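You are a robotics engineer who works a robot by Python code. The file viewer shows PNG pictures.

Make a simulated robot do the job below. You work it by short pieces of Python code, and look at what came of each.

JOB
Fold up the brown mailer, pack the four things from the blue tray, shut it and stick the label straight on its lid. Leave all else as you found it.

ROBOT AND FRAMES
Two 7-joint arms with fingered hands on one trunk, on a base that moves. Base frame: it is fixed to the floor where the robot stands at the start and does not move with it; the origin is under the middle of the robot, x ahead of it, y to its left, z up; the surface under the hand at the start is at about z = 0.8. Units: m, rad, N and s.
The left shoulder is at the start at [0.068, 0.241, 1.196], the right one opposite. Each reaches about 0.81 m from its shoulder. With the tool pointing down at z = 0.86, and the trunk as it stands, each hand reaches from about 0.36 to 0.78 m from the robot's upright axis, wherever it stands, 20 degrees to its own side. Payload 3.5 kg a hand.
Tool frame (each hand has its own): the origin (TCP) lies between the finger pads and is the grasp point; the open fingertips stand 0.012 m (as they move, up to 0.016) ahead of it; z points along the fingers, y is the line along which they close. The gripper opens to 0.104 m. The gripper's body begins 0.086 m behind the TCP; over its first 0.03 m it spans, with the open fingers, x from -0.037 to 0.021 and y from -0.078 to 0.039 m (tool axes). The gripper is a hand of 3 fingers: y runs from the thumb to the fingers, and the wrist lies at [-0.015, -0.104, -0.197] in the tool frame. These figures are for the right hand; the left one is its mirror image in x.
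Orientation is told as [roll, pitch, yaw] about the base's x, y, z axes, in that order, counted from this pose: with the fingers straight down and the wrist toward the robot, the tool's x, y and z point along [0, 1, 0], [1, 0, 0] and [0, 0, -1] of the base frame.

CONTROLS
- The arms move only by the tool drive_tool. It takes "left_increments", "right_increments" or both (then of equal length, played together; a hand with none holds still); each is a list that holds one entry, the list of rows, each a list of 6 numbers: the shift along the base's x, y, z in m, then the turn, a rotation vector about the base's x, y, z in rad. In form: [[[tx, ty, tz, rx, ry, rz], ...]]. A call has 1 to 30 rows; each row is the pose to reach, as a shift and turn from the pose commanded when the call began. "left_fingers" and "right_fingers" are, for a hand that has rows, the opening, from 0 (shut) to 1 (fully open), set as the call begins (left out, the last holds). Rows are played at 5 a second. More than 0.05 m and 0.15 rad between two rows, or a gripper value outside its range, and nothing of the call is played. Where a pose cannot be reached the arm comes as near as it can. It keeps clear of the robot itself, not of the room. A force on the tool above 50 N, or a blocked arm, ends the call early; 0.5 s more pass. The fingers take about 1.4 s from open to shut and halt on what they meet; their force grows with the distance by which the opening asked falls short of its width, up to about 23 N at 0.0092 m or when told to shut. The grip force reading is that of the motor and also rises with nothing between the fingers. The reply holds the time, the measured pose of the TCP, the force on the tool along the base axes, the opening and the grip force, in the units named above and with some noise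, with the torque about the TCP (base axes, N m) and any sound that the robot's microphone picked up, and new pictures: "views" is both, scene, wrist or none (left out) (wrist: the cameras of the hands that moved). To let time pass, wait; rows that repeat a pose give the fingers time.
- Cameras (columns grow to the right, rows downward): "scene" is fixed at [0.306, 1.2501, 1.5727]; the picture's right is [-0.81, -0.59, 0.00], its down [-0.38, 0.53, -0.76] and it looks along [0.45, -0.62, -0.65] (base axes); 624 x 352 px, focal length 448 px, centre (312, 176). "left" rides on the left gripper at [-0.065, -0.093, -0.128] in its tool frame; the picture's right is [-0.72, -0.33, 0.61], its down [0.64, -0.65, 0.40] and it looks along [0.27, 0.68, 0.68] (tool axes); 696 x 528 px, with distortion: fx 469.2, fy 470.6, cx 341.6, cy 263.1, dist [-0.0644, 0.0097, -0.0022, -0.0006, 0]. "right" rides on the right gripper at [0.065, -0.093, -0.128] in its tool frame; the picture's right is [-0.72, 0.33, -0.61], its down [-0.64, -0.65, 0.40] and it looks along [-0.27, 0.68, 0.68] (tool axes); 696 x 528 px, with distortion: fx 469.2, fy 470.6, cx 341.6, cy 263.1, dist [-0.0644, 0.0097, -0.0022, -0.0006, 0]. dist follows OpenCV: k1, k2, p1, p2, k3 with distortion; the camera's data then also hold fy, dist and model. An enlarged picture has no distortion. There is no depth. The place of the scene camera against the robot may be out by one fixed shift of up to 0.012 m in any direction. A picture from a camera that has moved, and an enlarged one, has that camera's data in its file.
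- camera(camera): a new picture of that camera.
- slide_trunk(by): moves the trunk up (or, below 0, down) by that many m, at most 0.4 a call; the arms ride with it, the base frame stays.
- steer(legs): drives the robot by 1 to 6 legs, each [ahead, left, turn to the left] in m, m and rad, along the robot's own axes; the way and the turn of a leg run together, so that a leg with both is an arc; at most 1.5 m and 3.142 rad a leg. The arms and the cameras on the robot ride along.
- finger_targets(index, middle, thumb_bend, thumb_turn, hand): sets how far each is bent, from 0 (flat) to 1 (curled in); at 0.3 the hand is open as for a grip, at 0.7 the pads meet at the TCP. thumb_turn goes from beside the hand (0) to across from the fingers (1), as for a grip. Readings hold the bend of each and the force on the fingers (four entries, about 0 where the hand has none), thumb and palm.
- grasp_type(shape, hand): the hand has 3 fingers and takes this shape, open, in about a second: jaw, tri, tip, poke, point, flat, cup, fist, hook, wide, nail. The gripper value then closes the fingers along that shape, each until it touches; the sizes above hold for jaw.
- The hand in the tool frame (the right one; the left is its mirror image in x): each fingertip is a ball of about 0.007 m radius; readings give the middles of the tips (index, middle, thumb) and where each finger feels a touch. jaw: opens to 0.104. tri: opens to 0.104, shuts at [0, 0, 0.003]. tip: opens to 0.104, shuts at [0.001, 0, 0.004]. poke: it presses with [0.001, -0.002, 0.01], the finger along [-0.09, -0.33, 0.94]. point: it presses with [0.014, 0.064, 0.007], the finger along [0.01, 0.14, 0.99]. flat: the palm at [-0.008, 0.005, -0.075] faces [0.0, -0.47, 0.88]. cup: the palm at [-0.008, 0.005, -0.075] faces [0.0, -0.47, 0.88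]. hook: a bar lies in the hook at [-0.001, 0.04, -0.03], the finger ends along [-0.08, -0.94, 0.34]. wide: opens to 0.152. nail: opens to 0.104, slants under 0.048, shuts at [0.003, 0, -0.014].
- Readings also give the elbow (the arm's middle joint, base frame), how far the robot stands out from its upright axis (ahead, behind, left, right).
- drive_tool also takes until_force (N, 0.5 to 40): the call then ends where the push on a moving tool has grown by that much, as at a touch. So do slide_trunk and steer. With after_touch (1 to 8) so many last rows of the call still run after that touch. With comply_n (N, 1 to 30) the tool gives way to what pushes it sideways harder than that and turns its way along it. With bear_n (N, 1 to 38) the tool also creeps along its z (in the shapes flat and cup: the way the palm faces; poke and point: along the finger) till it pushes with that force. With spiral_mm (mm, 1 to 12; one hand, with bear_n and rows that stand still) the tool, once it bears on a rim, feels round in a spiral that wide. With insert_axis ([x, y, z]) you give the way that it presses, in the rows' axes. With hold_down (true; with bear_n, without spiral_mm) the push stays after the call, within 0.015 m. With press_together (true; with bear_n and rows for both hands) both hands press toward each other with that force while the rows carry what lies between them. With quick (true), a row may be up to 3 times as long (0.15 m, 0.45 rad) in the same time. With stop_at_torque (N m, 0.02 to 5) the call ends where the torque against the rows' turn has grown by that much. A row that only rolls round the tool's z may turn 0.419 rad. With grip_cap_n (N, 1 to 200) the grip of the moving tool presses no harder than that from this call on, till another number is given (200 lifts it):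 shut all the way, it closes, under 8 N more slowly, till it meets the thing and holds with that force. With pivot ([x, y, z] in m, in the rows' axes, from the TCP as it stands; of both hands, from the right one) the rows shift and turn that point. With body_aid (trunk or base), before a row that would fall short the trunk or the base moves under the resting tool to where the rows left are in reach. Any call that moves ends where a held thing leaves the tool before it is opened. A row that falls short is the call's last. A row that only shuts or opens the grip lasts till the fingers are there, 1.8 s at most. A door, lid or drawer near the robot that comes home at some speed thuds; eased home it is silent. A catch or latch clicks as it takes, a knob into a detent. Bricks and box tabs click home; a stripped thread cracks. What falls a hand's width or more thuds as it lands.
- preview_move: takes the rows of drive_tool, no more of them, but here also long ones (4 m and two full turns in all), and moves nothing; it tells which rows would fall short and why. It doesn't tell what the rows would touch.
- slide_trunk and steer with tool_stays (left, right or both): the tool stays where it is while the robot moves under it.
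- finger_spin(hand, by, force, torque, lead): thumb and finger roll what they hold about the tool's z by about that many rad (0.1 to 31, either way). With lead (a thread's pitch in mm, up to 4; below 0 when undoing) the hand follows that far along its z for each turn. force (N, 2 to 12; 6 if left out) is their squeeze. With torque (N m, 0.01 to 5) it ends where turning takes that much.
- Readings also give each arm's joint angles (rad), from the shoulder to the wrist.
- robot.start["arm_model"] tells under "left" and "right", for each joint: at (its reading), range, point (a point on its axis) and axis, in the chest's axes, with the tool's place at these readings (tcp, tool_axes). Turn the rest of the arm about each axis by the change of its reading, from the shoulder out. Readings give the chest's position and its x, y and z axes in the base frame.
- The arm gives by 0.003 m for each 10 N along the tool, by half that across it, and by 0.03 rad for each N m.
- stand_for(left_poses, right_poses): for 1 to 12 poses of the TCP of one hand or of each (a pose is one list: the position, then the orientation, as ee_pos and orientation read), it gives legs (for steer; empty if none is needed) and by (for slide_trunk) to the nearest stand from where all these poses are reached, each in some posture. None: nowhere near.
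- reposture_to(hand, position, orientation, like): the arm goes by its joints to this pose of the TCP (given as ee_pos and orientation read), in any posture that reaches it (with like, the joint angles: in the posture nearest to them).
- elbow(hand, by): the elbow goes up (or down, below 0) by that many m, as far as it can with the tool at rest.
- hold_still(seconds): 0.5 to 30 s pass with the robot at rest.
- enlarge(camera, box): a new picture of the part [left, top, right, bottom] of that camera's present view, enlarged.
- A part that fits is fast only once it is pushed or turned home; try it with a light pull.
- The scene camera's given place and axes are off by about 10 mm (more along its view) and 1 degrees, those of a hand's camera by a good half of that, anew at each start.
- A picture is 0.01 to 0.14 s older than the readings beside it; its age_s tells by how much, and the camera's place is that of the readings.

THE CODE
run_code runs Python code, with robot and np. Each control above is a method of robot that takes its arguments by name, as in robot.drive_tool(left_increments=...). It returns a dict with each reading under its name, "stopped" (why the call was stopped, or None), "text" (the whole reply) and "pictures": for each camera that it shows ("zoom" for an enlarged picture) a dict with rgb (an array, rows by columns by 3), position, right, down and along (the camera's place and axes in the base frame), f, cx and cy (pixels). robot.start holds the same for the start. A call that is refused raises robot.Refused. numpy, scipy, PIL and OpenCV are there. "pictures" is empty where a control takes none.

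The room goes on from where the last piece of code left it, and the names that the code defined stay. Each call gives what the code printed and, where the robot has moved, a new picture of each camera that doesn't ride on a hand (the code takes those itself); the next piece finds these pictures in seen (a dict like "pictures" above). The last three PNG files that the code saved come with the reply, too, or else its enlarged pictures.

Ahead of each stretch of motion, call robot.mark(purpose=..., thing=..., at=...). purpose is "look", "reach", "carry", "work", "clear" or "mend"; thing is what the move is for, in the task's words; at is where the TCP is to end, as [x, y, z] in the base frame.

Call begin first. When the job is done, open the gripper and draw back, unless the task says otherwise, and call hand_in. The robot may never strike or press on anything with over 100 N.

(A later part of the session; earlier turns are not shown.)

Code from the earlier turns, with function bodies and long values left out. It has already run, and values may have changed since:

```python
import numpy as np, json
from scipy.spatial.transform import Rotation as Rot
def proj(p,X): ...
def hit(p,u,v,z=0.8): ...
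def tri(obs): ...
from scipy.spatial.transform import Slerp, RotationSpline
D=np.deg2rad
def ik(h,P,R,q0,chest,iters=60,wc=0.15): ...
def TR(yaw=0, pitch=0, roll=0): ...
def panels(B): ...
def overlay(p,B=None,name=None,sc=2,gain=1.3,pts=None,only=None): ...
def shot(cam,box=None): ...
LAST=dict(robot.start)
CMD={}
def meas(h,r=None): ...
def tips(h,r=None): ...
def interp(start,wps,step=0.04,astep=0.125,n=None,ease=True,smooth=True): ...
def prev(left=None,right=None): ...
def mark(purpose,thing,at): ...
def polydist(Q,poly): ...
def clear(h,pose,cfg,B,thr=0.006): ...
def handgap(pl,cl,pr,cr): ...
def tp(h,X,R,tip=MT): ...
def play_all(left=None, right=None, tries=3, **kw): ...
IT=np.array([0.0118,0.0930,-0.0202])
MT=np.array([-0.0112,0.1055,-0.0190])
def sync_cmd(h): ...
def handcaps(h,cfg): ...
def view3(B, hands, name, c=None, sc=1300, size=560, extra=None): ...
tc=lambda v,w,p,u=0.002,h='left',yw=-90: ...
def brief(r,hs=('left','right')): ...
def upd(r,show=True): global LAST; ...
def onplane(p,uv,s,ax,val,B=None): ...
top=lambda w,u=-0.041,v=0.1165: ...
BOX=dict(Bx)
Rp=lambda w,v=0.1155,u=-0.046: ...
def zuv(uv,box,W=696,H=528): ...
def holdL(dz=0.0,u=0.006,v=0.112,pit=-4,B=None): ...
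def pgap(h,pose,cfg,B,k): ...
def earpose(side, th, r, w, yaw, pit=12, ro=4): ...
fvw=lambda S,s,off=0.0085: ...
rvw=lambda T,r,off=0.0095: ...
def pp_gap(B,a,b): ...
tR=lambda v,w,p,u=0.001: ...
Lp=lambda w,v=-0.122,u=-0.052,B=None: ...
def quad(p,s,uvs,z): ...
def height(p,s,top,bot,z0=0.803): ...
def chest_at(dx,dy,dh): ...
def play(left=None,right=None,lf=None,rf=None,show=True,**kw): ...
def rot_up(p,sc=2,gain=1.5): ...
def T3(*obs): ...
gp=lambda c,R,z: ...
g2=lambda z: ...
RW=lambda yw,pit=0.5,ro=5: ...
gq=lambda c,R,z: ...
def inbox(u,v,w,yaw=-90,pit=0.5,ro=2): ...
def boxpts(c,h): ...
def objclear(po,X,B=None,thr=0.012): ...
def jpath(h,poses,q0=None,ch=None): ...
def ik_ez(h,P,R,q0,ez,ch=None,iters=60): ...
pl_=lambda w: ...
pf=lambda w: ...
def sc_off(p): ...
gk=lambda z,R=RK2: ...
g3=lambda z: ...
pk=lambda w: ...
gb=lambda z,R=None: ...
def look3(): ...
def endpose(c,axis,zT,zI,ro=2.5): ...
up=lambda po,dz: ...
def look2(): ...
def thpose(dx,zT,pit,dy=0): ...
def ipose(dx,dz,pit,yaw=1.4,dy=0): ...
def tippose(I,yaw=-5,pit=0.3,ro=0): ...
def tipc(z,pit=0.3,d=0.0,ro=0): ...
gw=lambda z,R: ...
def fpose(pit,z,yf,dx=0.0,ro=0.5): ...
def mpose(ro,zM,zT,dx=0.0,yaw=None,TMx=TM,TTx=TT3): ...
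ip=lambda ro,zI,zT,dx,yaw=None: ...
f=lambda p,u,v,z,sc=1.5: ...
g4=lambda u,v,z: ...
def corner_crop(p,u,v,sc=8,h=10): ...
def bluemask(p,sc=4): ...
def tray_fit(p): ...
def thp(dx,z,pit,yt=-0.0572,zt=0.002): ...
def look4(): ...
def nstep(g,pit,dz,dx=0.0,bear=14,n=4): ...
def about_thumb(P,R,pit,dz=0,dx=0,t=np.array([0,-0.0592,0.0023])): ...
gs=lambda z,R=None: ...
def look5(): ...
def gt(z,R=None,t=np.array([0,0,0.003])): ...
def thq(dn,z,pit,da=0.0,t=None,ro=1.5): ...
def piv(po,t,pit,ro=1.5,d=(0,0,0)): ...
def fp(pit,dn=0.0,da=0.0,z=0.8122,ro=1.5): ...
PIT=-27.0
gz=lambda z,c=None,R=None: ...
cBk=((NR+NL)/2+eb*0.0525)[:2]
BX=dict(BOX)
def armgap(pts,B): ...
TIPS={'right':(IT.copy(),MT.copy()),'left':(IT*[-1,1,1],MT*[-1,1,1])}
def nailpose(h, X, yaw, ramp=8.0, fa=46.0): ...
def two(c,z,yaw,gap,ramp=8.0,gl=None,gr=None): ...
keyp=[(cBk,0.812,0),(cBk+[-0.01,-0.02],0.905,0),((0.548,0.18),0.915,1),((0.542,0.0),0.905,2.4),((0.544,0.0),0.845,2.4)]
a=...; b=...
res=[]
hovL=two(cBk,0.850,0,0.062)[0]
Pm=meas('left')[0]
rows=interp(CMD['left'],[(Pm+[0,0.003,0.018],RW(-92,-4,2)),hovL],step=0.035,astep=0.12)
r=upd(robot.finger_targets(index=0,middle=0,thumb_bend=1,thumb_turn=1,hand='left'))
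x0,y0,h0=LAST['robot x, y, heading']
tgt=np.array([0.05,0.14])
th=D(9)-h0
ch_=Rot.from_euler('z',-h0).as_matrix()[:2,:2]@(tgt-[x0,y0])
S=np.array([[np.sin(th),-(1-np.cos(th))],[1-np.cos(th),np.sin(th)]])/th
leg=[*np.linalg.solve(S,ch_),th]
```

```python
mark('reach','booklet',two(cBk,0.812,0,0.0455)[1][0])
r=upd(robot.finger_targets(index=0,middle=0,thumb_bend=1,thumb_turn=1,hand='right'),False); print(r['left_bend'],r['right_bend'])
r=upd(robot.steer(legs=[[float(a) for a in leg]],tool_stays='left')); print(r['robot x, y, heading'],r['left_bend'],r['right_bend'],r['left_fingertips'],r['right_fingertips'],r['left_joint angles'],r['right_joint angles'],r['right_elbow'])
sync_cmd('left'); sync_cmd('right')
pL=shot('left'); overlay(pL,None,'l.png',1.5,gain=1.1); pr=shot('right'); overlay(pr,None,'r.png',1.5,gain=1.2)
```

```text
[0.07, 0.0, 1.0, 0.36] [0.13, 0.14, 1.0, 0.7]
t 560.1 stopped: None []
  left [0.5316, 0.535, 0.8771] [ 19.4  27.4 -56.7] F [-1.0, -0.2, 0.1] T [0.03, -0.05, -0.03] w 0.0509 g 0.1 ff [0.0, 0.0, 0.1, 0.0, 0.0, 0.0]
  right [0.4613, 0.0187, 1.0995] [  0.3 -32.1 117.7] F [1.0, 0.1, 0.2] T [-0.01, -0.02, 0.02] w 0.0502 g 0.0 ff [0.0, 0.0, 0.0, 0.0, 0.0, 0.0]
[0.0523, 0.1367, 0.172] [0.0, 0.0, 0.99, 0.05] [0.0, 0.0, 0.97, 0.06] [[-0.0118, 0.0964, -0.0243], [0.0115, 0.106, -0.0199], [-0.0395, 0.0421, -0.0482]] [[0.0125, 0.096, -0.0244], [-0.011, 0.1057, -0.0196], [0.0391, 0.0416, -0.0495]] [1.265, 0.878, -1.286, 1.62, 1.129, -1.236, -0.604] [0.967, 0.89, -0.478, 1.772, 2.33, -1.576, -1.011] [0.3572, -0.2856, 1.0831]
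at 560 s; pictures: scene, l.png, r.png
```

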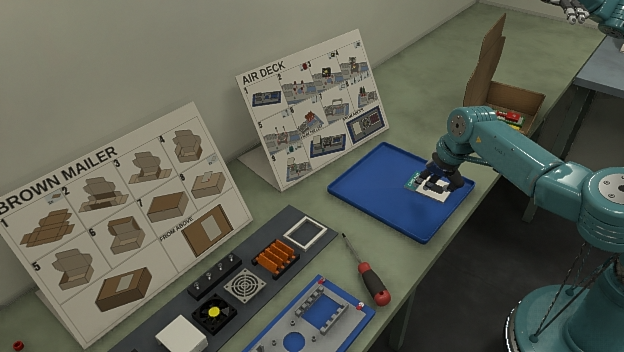

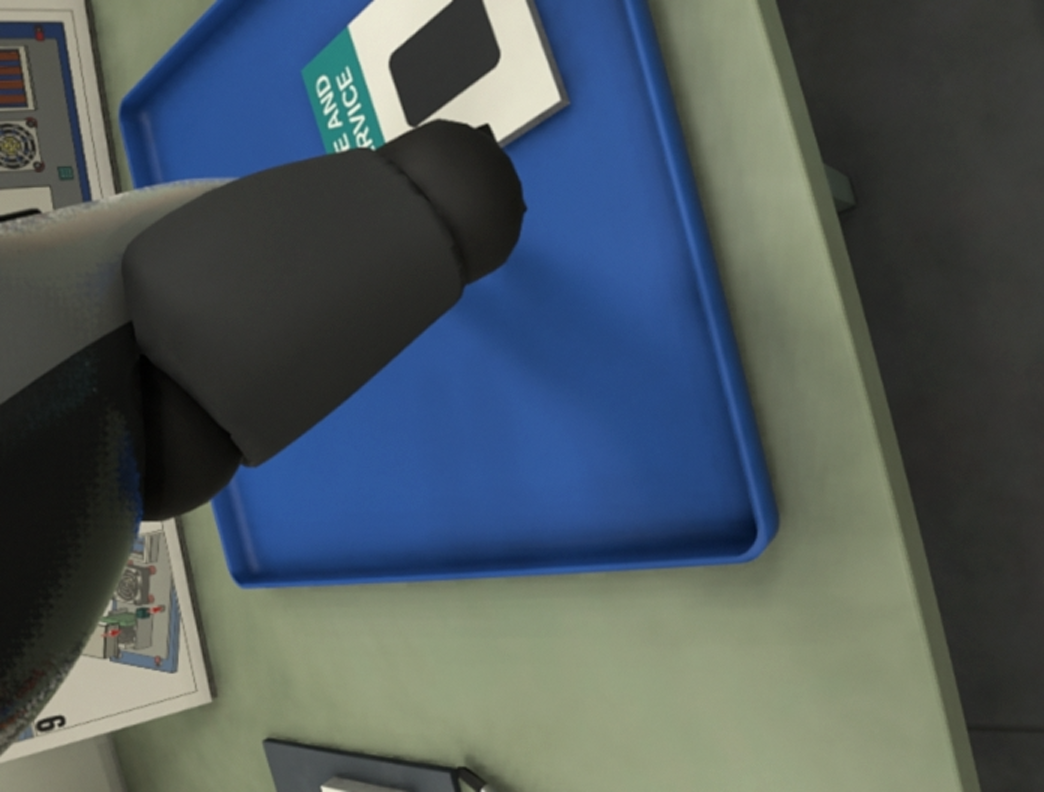

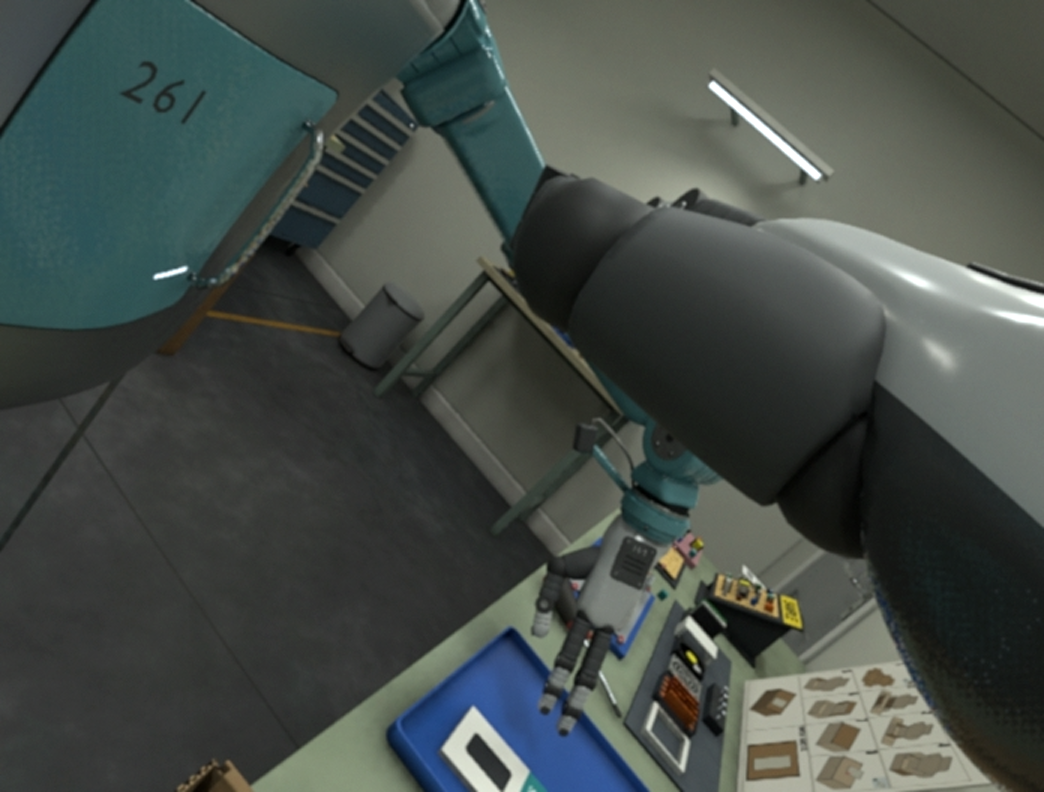

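```python
import inspect, linecache
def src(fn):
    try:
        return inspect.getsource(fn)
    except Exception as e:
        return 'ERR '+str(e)
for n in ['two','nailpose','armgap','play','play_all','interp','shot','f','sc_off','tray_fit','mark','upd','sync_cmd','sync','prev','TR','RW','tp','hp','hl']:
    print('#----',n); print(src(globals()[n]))
print(TIPS, MT, IT)
```

```text
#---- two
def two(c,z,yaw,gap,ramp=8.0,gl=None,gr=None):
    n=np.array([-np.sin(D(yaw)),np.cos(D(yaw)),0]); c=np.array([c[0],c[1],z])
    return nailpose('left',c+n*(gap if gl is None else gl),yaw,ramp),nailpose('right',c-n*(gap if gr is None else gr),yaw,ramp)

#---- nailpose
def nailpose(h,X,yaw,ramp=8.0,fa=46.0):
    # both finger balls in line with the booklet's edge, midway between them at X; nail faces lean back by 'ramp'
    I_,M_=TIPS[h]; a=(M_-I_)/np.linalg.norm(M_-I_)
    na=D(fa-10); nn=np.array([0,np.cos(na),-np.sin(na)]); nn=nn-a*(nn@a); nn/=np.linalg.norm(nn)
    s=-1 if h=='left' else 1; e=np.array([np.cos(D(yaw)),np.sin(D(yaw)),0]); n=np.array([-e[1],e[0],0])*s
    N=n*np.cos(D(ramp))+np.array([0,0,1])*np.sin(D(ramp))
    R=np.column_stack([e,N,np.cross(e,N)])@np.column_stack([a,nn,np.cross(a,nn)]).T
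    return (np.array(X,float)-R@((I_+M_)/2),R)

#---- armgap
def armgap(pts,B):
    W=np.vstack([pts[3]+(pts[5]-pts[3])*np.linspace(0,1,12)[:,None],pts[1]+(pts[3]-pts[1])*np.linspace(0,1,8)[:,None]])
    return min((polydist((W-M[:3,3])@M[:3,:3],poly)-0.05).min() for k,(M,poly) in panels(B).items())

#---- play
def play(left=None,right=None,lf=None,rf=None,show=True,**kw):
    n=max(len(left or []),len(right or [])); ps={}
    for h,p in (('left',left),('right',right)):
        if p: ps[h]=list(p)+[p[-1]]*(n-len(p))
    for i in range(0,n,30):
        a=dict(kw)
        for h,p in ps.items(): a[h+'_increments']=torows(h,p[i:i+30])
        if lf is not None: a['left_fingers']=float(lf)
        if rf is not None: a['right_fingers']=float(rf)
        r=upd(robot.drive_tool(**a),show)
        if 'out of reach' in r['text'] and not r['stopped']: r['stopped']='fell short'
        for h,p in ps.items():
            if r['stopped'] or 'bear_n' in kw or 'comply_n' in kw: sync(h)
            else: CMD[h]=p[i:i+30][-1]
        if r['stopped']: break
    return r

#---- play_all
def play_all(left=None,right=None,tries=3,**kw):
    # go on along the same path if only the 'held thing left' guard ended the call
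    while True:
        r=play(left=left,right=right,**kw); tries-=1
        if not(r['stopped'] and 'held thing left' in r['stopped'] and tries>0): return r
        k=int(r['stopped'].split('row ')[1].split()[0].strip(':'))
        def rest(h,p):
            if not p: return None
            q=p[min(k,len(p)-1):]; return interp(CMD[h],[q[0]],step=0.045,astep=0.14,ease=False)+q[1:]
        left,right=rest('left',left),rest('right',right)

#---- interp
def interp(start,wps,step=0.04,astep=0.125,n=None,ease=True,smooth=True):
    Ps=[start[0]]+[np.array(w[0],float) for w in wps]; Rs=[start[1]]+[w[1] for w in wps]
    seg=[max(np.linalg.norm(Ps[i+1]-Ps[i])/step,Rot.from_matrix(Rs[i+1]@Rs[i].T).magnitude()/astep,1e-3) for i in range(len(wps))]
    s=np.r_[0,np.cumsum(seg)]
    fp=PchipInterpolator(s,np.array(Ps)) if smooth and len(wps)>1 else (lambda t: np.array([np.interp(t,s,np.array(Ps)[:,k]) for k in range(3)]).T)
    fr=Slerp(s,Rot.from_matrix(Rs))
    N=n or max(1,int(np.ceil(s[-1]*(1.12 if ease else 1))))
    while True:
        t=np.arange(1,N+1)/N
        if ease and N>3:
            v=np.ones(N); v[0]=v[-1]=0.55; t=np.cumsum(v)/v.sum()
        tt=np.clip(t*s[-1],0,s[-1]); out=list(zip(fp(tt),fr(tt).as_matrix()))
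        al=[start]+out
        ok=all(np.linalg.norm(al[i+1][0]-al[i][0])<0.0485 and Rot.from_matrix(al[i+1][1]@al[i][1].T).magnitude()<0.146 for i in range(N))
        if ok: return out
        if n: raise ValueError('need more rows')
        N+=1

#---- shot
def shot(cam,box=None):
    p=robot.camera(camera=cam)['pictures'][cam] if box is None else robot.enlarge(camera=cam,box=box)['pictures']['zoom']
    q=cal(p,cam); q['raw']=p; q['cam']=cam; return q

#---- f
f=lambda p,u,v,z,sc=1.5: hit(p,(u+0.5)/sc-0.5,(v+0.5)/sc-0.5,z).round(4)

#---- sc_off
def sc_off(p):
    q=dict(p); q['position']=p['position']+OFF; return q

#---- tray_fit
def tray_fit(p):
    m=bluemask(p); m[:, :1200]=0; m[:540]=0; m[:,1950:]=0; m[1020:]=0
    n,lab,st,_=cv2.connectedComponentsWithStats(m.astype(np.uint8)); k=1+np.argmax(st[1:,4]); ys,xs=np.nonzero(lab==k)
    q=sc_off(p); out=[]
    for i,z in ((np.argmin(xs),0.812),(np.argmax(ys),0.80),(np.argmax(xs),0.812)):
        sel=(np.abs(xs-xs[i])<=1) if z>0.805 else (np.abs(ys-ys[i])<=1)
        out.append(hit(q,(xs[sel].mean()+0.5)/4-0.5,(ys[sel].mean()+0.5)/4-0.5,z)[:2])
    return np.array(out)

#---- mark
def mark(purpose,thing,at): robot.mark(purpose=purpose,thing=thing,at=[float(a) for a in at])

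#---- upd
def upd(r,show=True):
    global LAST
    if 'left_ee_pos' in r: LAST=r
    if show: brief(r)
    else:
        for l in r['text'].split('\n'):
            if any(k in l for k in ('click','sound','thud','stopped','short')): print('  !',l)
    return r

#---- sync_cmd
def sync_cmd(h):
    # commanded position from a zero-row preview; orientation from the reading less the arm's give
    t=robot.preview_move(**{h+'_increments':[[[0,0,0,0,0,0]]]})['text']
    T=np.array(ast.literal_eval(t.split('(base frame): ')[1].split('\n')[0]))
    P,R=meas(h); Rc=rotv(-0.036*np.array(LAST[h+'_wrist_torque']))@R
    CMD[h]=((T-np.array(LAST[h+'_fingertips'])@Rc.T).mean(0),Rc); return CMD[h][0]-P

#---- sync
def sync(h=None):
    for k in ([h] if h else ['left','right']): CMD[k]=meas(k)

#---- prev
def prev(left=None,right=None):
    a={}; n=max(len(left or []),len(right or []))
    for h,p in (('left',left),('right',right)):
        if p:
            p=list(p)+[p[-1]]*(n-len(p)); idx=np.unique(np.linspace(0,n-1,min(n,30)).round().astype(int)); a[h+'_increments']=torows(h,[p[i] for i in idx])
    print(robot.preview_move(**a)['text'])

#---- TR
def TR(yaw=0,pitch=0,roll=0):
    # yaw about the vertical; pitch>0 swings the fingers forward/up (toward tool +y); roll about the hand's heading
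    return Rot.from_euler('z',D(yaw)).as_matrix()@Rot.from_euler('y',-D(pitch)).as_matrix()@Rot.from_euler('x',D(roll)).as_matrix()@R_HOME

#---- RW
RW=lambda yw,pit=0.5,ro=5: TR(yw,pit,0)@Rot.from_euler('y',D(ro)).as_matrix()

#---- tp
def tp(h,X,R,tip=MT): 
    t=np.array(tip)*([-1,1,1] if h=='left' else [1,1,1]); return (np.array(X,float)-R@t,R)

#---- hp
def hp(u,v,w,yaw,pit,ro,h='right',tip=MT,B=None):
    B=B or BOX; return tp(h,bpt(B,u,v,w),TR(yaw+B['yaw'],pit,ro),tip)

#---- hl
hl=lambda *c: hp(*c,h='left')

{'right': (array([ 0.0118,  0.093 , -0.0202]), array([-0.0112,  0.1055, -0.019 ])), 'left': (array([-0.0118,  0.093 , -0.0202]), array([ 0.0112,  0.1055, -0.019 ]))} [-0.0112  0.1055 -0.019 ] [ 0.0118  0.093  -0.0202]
at 560 s; pictures: none, as the robot has not moved
```

```python
from PIL import Image
pL=shot('left'); pR=shot('right'); zs=shot('scene',[0,0,624,352])
for nm,p in (('L',pL),('R',pR)):
    im=Image.fromarray(p['rgb']); im=im.resize((int(im.width*1.5),int(im.height*1.5)),Image.LANCZOS); im.save(f'/tmp/{nm}.png')
Image.fromarray(zs['rgb']).save('/tmp/S.png'); print(zs['rgb'].shape)
print(LAST['text'])
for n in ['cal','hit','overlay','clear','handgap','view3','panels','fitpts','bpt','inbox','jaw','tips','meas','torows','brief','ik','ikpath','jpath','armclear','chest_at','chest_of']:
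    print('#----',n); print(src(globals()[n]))
```

```text
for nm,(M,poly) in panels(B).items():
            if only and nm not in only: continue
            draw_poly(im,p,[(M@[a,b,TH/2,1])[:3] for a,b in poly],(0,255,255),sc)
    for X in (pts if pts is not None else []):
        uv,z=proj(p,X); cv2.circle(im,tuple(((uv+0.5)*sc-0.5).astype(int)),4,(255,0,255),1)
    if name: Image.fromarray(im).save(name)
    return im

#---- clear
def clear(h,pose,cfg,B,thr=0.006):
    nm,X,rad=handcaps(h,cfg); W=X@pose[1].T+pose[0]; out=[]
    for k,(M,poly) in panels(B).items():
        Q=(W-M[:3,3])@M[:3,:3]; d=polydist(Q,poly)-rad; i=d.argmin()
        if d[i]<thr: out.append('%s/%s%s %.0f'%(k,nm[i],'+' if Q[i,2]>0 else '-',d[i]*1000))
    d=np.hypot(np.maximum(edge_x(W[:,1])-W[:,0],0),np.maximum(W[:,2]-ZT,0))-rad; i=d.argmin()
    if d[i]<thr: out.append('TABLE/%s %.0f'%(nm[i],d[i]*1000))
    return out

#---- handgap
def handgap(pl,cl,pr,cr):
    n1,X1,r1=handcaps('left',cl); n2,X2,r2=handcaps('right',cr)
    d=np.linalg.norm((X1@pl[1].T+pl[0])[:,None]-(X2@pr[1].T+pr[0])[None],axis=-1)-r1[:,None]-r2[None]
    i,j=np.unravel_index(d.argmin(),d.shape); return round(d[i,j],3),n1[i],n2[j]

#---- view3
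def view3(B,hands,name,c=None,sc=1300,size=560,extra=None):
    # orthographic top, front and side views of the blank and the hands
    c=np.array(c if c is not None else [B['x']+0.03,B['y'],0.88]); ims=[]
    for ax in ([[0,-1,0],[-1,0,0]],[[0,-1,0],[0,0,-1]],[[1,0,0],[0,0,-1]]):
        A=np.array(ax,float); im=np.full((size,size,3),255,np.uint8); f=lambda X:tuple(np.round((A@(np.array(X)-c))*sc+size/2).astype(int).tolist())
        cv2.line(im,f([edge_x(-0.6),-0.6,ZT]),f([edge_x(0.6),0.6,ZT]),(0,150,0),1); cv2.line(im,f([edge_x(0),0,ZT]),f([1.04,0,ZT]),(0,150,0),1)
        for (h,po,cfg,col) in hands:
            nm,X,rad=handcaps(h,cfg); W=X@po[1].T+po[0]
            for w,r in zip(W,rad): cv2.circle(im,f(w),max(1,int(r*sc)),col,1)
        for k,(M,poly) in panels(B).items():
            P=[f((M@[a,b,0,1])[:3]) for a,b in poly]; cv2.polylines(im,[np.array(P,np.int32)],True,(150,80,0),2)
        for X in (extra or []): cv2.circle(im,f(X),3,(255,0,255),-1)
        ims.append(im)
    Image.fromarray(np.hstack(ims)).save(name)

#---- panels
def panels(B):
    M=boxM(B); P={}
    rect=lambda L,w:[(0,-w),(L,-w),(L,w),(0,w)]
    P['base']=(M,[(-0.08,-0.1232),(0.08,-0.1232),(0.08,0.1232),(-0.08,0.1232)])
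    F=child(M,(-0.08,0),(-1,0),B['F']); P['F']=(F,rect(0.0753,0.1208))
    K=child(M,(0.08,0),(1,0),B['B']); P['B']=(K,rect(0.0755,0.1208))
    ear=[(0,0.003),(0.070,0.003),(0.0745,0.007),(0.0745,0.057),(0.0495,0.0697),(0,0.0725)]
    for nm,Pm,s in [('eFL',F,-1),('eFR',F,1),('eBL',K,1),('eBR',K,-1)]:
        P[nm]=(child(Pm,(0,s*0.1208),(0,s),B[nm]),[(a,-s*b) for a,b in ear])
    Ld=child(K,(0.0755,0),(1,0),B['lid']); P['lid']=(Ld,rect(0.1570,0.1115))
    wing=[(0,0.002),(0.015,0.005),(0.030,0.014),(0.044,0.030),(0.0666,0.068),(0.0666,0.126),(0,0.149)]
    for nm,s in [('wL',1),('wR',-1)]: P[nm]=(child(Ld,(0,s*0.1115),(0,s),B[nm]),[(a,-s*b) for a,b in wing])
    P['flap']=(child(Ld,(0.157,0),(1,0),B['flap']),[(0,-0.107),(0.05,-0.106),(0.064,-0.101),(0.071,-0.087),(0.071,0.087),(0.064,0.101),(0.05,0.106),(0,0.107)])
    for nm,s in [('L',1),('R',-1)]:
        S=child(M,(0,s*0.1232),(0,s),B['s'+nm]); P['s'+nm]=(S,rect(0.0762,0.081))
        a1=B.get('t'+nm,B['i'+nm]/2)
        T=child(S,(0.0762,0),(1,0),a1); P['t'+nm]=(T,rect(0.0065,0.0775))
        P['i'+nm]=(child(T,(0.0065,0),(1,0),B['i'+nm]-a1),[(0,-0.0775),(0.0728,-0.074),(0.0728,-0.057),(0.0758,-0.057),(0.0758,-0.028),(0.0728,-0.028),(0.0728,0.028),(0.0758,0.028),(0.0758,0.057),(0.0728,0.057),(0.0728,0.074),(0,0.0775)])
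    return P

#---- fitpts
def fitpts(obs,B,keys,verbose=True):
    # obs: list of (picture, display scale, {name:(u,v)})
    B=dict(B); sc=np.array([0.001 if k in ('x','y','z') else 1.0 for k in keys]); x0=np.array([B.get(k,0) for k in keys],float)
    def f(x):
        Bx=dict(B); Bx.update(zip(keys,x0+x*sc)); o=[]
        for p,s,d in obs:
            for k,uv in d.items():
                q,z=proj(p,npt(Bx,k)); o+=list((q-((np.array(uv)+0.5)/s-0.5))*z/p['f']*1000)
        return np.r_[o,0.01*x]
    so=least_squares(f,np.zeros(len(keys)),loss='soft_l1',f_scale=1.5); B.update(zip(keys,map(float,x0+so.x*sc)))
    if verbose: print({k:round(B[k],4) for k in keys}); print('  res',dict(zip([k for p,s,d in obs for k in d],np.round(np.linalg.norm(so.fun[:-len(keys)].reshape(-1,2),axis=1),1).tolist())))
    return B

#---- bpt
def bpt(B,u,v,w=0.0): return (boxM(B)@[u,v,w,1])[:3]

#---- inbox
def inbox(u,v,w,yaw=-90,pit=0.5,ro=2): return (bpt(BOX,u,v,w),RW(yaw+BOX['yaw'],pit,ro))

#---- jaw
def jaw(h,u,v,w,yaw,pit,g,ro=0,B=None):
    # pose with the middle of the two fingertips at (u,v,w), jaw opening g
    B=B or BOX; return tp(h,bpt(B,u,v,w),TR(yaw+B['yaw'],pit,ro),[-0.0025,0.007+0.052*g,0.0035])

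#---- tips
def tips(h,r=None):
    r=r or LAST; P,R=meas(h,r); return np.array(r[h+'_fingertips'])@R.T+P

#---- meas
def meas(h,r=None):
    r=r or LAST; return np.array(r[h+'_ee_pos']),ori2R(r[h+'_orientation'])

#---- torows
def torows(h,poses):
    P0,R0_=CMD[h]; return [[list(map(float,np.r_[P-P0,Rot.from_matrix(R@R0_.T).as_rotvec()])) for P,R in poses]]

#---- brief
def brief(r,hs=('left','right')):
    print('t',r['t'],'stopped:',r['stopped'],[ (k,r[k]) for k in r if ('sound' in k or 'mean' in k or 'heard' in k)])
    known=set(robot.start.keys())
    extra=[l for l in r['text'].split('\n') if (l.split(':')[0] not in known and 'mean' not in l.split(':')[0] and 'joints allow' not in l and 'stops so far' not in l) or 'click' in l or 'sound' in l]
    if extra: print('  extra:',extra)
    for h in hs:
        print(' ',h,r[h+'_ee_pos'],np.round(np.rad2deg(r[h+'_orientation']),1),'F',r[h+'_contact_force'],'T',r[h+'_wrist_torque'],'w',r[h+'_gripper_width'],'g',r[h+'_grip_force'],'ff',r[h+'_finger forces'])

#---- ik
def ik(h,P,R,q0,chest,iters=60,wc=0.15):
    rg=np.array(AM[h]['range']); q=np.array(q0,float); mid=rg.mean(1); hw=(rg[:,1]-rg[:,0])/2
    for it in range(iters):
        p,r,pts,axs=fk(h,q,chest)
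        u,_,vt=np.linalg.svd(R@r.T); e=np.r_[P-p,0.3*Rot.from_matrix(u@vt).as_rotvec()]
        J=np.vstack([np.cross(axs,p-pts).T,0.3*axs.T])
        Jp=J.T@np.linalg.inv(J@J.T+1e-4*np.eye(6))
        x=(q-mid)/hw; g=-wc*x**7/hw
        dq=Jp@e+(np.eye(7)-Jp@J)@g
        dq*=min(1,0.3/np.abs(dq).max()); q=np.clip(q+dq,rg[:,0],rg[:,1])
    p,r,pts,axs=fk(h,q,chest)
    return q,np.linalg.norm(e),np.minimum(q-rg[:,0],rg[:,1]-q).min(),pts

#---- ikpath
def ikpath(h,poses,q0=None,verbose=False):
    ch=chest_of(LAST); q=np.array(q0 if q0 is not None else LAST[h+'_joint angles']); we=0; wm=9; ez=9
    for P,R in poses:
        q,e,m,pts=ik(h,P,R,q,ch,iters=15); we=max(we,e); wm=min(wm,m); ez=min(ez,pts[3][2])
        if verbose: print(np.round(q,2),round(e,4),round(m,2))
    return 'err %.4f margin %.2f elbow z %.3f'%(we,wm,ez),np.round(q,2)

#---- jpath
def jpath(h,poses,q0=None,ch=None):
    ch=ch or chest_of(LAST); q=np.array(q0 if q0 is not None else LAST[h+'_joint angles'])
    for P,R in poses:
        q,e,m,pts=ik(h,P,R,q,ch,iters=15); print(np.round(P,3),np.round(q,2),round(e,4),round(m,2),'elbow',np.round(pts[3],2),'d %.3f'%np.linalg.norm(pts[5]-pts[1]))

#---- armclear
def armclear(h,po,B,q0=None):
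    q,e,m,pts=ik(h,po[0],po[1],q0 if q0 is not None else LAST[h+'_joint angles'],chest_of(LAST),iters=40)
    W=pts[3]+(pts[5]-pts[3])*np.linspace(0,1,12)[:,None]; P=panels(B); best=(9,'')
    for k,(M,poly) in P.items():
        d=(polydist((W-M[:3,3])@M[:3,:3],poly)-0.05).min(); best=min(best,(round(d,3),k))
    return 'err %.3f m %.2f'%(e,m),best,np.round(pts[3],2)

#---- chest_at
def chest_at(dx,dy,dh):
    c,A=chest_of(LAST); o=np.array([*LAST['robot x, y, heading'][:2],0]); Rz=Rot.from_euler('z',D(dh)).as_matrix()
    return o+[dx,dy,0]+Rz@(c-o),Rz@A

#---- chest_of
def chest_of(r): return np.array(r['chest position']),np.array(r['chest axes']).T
at 560 s; pictures: L.png, R.png, S.png
```

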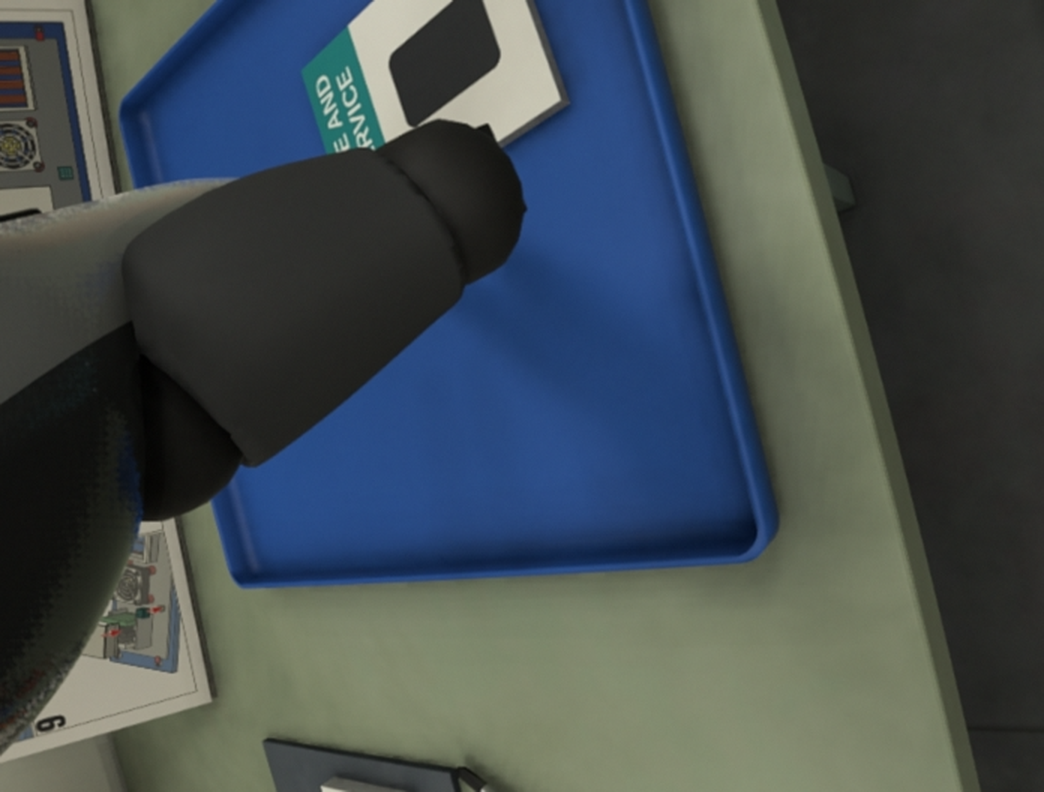

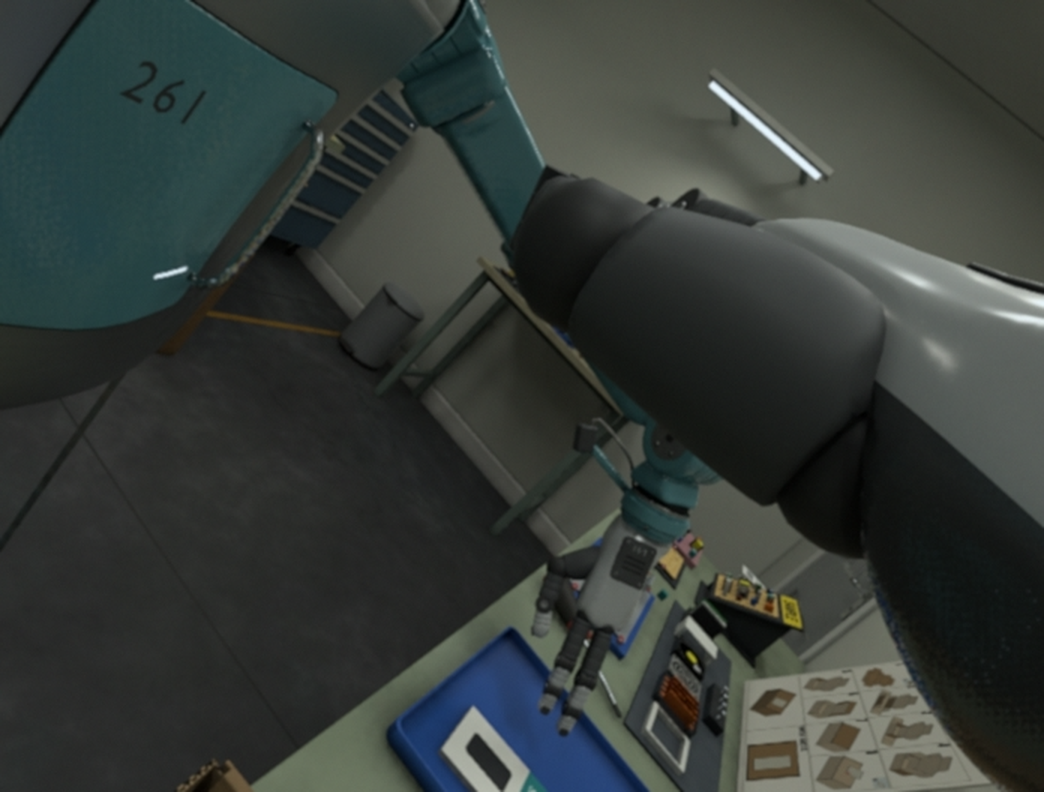

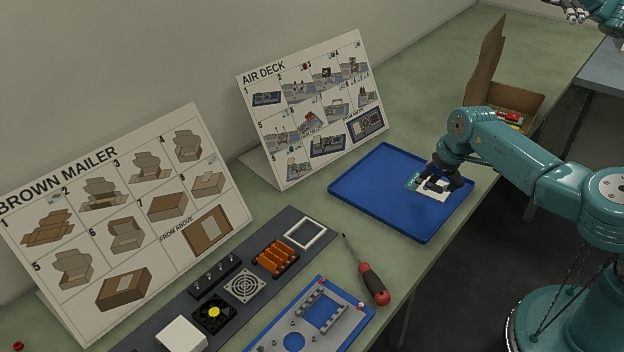

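```python
print(LAST['text'][:3000])
z1=shot('left',[160,0,420,140]); Image.fromarray(z1['rgb']).save('/tmp/a.png'); print(z1['rgb'].shape)
z2=shot('scene',[380,140,490,230]); Image.fromarray(z2['rgb']).save('/tmp/b.png'); print(z2['rgb'].shape)
z3=shot('right',[230,400,430,528]); Image.fromarray(z3['rgb']).save('/tmp/c.png'); print(z3['rgb'].shape)
```

```text
t: 560.1
left_ee_pos: [0.5316, 0.535, 0.8771]
left_orientation: [0.339, 0.478, -0.99]
left_contact_force: [-1.0, -0.2, 0.1]
left_wrist_torque: [0.03, -0.05, -0.03]
left_gripper_width: 0.0509
left_grip_force: 0.1
left_shape: fingers
left_bend: [0.0, 0.0, 0.99, 0.05]
left_finger forces: [0.0, 0.0, 0.1, 0.0, 0.0, 0.0]
left_fingertips: [[-0.0118, 0.0964, -0.0243], [0.0115, 0.106, -0.0199], [-0.0395, 0.0421, -0.0482]]
left_joint angles: [1.265, 0.878, -1.286, 1.62, 1.129, -1.236, -0.604]
left_elbow: [0.2343, 0.6271, 1.1178]
right_ee_pos: [0.4613, 0.0187, 1.0995]
right_orientation: [0.006, -0.56, 2.055]
right_contact_force: [1.0, 0.1, 0.2]
right_wrist_torque: [-0.01, -0.02, 0.02]
right_gripper_width: 0.0502
right_grip_force: 0.0
right_shape: fingers
right_bend: [0.0, 0.0, 0.97, 0.06]
right_finger forces: [0.0, 0.0, 0.0, 0.0, 0.0, 0.0]
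right_fingertips: [[0.0125, 0.096, -0.0244], [-0.011, 0.1057, -0.0196], [0.0391, 0.0416, -0.0495]]
right_joint angles: [0.967, 0.89, -0.478, 1.772, 2.33, -1.576, -1.011]
right_elbow: [0.3572, -0.2856, 1.0831]
trunk travel left (down, up): [-0.296, 0.458]
robot x, y, heading: [0.0523, 0.1367, 0.172]
stands out: [0.597, 0.24, 0.527, 0.543]
chest position: [0.0971, 0.1435, 1.2019]
chest axes: [[0.9771, 0.1682, -0.1307], [-0.1696, 0.9855, 0.0], [0.1288, 0.0222, 0.9914]]
stops so far: 1, the hardest at 51 N
(524, 696, 3)
(352, 624, 3)
(524, 696, 3)
at 560 s; pictures: a.png, b.png, c.png
```

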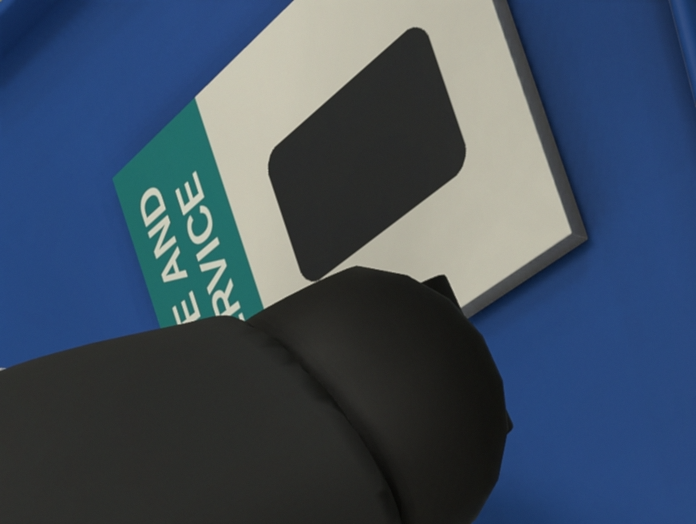

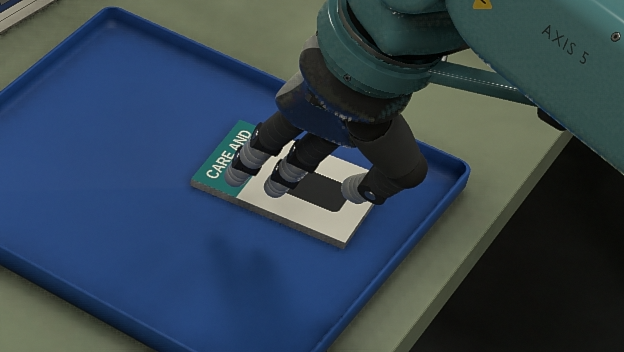

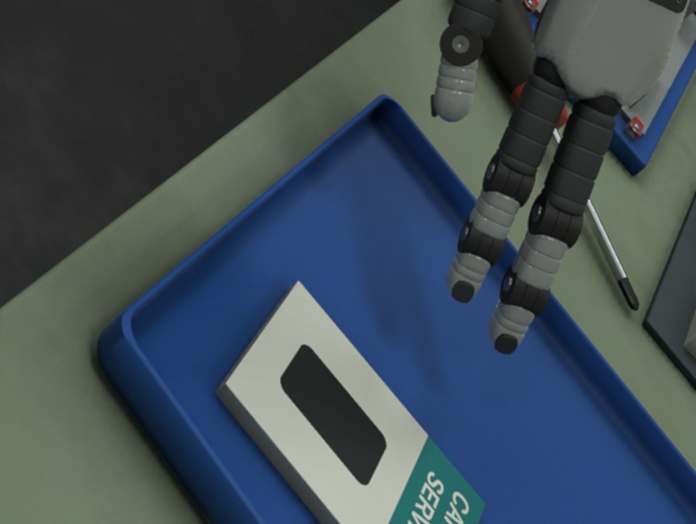

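```python
zt=0.8095
NL=hit(z1,571,233,zt); FR=hit(z1,112.5,176.5,zt); print('left cam NL',NL,'FR',FR, np.linalg.norm(NL-FR), np.hypot(0.105,0.074))
e1=hit(z1,493,0,zt); e2=hit(z1,462,306,zt); e3=hit(z1,293,0,zt); e4=hit(z1,161,328,zt)
print('near edge dir',np.degrees(np.arctan2(*(NL-e1)[[1,0]])),'left edge',np.degrees(np.arctan2(*(e2-NL)[[1,0]])),'right edge',np.degrees(np.arctan2(*(FR-e3)[[1,0]])), e3, 'far edge',np.degrees(np.arctan2(*(e4-FR)[[1,0]])))
print('right cam NL',hit(z3,298,281,zt),'NR',hit(z3,224,384,zt))
print('tri NL',tri([(z1,571,233),(z3,298,281)]) if True else '')
print('left tips',tips('left')); 
for t in tips('left'): print(proj(z3,t)[0], proj(sc_off(z2),t)[0])
q=sc_off(z2); print('scene FL',hit(q,191,179,zt),'NL',hit(q,345,243,zt),'FR',hit(q,240,120,zt))
```

```text
left cam NL [0.5268 0.4231 0.8095] FR [0.6325 0.3529 0.8095] 0.1269051703740957 0.1284562182223967
near edge dir 91.31914452780762 left edge 1.7790839389547524 right edge 1.8164029110382705 [0.5695 0.3509 0.8095] far edge 91.59242192814473
right cam NL [0.524  0.4143 0.8095] NR [0.5257 0.34   0.8095]
tri NL (array([0.5265, 0.4215, 0.8058]), [np.float64(0.001887146868050315), np.float64(0.0018871468680504355)])
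left tips [[0.5673 0.4456 0.8496]
 [0.5925 0.4499 0.8484]
 [0.5157 0.4621 0.8864]]
[467.6307 272.9652] [272.7031 195.8906]
[512.0585 321.6609] [231.857  184.8554]
[454.1577  96.8805] [351.9138 199.6196]
scene FL [0.6319 0.4177 0.8095] NL [0.5259 0.4144 0.8095] FR [0.6337 0.3439 0.8095]
at 560 s; pictures: none, as the robot has not moved
```

```python
TIPS={'left':(np.array([-0.0118,0.0964,-0.0243]),np.array([0.0115,0.106,-0.0199])),'right':(np.array([0.0125,0.096,-0.0244]),np.array([-0.011,0.1057,-0.0196]))}
cBk=np.array([0.580,0.386]); yB=1.7
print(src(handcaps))
PL,PR=two(cBk,0.812,yB,0.0455)
for h,po in (('left',PL),('right',PR)):
    print(h,po[0].round(4)); print(po[1].round(3)); print(' tips',(np.array(LAST[h+'_fingertips'])@po[1].T+po[0]).round(4))
    print(' turn from now',np.degrees(Rot.from_matrix(po[1]@CMD[h][1].T).magnitude()))
print(handgap(PL,'spat',PR,'spat'))
jpath('left',[PL]*3); 
hovR=two(cBk,0.85,yB,0.062)[1]
mid=(np.array([0.50,0.14,1.02]),Slerp([0,1],Rot.from_matrix([CMD['right'][1],hovR[1]]))(0.7).as_matrix())
pathR=interp(CMD['right'],[mid,hovR])
print(len(pathR)); jpath('right',pathR)
print([clear('right',p,'spat',BX,0.03) for p in pathR])
prev(right=pathR)
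```

```text
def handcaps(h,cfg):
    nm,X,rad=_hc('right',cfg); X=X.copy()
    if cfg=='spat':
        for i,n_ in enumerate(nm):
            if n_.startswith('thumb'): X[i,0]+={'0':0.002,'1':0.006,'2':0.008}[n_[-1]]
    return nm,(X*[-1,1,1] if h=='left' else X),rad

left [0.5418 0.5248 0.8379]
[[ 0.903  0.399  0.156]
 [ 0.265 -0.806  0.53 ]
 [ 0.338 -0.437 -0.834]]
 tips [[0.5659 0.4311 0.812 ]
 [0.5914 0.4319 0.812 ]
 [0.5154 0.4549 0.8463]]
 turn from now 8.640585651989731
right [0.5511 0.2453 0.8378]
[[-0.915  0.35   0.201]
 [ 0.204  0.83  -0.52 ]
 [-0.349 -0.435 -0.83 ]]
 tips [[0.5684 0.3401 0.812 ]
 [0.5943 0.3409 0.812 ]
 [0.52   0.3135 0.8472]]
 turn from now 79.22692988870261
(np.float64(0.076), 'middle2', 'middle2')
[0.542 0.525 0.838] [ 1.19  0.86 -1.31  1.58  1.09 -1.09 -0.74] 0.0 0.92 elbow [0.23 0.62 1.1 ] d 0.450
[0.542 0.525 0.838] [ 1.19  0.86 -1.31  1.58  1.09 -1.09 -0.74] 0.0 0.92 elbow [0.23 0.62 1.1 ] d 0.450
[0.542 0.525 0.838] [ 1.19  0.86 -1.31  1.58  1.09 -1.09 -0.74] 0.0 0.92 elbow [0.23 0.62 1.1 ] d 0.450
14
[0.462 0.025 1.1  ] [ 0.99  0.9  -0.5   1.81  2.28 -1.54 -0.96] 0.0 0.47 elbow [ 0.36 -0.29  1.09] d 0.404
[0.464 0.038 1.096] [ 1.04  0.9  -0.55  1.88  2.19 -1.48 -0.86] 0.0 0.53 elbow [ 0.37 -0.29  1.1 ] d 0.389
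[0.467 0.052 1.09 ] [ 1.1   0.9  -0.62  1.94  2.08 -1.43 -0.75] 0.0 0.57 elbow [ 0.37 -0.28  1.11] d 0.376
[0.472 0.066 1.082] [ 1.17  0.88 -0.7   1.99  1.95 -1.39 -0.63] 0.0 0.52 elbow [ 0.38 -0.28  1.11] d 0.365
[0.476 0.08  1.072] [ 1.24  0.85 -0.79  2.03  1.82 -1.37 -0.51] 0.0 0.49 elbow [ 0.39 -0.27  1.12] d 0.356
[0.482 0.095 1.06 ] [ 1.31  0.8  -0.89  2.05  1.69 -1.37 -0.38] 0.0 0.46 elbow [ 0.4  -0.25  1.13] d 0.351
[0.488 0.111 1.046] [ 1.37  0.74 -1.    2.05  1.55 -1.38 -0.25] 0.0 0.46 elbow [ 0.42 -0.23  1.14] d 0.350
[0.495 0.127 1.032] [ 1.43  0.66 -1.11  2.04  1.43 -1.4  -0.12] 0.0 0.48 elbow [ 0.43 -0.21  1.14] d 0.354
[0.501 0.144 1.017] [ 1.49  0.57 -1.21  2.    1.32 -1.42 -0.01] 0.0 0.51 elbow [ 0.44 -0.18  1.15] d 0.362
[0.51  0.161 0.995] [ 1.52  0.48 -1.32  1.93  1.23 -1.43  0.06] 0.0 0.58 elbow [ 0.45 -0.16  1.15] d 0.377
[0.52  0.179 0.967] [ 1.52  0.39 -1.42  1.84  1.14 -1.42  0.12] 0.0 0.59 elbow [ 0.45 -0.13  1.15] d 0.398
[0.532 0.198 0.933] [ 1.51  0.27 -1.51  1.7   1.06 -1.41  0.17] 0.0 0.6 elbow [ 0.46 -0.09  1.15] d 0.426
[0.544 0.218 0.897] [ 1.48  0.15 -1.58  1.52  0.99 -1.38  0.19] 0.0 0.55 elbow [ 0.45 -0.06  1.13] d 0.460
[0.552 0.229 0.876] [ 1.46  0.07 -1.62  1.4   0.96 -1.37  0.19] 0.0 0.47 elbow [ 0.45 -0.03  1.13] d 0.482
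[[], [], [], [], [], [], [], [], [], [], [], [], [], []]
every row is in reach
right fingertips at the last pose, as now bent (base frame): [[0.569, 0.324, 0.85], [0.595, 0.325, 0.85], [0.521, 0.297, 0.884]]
at 560 s; pictures: scene
```

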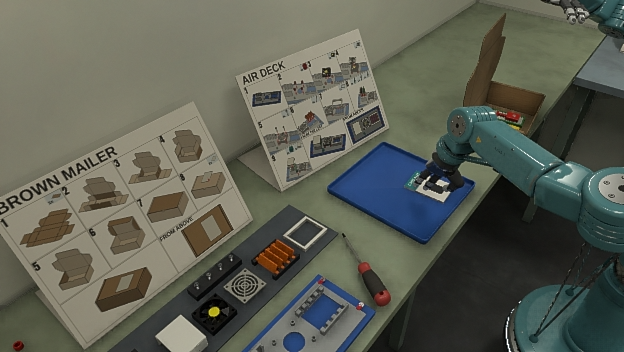

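```python
HL,HR=two(cBk,0.824,yB,0.056)
hovR=two(cBk,0.865,yB,0.064)[1]
pathR=interp(CMD['right'],[mid,hovR,HR])
pathL=interp(CMD['left'],[HL],n=len(pathR))
print(len(pathR), min(handgap(a,'spat',b_,'spat')[0] for a,b_ in zip(pathL,pathR)))
mark('reach','booklet from the blue tray',HR[0])
r=play(left=pathL,right=pathR)
print(tips('left'),tips('right'))
z1=shot('left',[160,0,480,240]); z3=shot('right',[216,0,536,240]); z2=shot('scene',[380,140,490,230])
Image.fromarray(z1['rgb']).save('/tmp/a.png');Image.fromarray(z3['rgb']).save('/tmp/b.png');Image.fromarray(z2['rgb']).save('/tmp/c.png')
```

```text
15 0.097
t 563.7 stopped: None []
  left [0.5428, 0.5357, 0.8508] [ 22.3  26.1 -63.5] F [0.1, 0.9, 1.3] T [-0.01, 0.01, 0.02] w 0.0515 g 0.1 ff [0.0, 0.0, 0.0, 0.0, 0.0, 0.0]
  right [0.5512, 0.2356, 0.8494] [-23.2  25.8  66.9] F [-0.6, 1.5, -0.4] T [0.03, 0.0, -0.02] w 0.0507 g 0.1 ff [0.0, 0.1, 0.1, 0.0, 0.0, 0.0]
[[0.5669 0.4421 0.8246]
 [0.5924 0.4429 0.8247]
 [0.5149 0.4653 0.8574]] [[0.5694 0.3296 0.8235]
 [0.5945 0.3311 0.8234]
 [0.5196 0.3042 0.8577]]
at 564 s; pictures: scene, a.png, b.png, c.png
```

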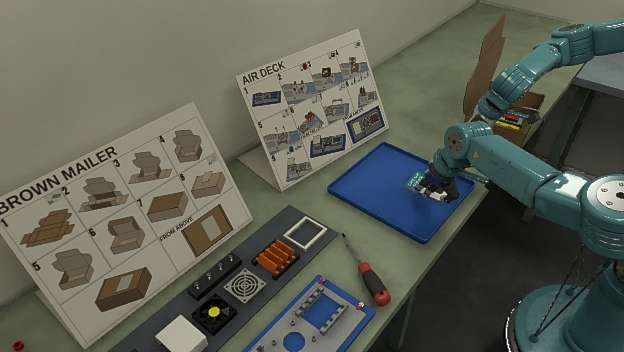

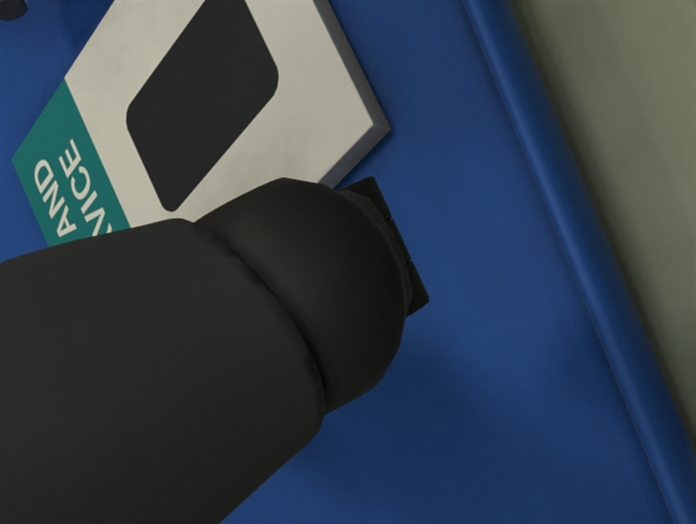

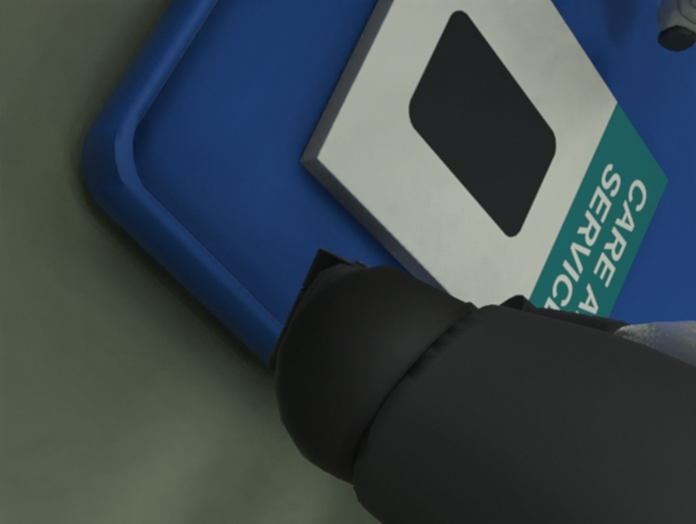

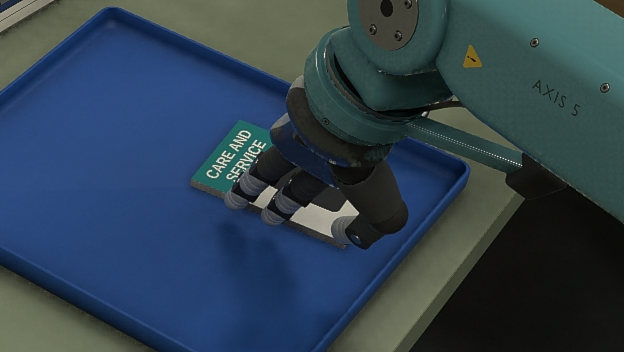

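```python
for zt in (0.8095,0.808):
    print(zt,'L: NL',hit(z1,374,125,zt),'FR',hit(z1,11,159,zt),'| R: NR',hit(z3,316,160,zt),'FL',hit(z3,668,181,zt))
print('bottom corners',hit(z1,391,128,0.804),hit(z3,301,161,0.804))
pL=shot('left'); pR=shot('right')
a=overlay(pL,BOX,None,1.5,1.0,list(tips('right')),['zz']); b_=overlay(pR,BOX,None,1.5,1.0,list(tips('left')),['zz'])
Image.fromarray(np.hstack([a[:300,200:800],b_[:300,300:1044]])).save('/tmp/a.png')
```

```text
0.8095 L: NL [0.5278 0.421  0.8095] FR [0.6346 0.3504 0.8095] | R: NR [0.5231 0.3465 0.8095] FL [0.6278 0.4252 0.8095]
0.808 L: NL [0.5286 0.4201 0.808 ] FR [0.6364 0.3488 0.808 ] | R: NR [0.524  0.3475 0.808 ] FL [0.6297 0.4269 0.808 ]
bottom corners [0.5276 0.4207 0.804 ] [0.5234 0.3473 0.804 ]
at 564 s; pictures: a.png
```

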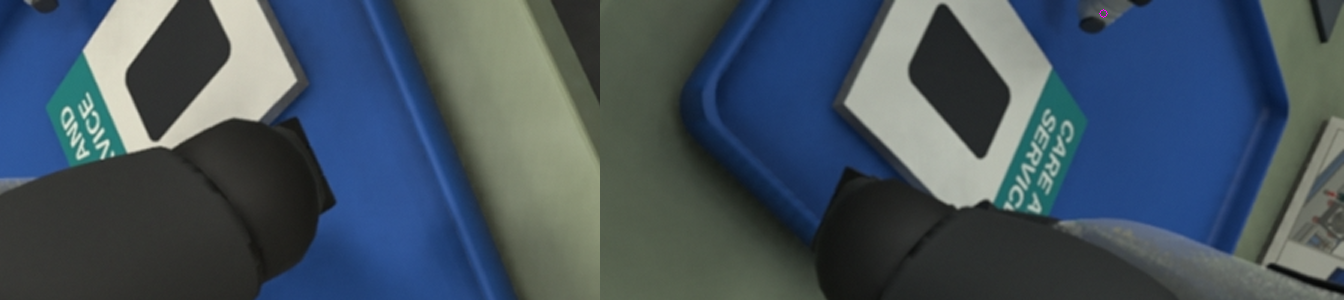

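```python
cBk=np.array([0.5785,0.3858]); yB=2.0
A=two(cBk,0.8122,yB,0.051)
mark('reach','booklet from the blue tray',A[1][0])
r=play(left=interp(CMD['left'],[A[0]],n=4)+[A[0]],right=interp(CMD['right'],[A[1]],n=4)+[A[1]],until_force=4)
print(tips('left'),tips('right'))
print([l for l in r['text'].split('\n') if 'touch' in l])
```

```text
t 565.2 stopped: None []
  left [0.5399, 0.5307, 0.8369] [ 22.3  26.1 -63.5] F [-0.3, -0.7, -0.1] T [0.0, 0.03, 0.01] w 0.0513 g 0.1 ff [0.1, 0.1, 0.0, 0.1, 0.0, 0.0]
  right [0.5497, 0.2395, 0.8389] [-23.2  25.8  66.9] F [0.4, -0.1, -0.4] T [0.02, 0.05, -0.04] w 0.0508 g 0.1 ff [0.1, 0.1, 0.0, 0.0, 0.0, 0.0]
[[0.564  0.4371 0.8107]
 [0.5895 0.4379 0.8108]
 [0.512  0.4603 0.8435]] [[0.5679 0.3335 0.8131]
 [0.593  0.3351 0.813 ]
 [0.5162 0.3081 0.8458]]
[]
at 565 s; pictures: scene
```

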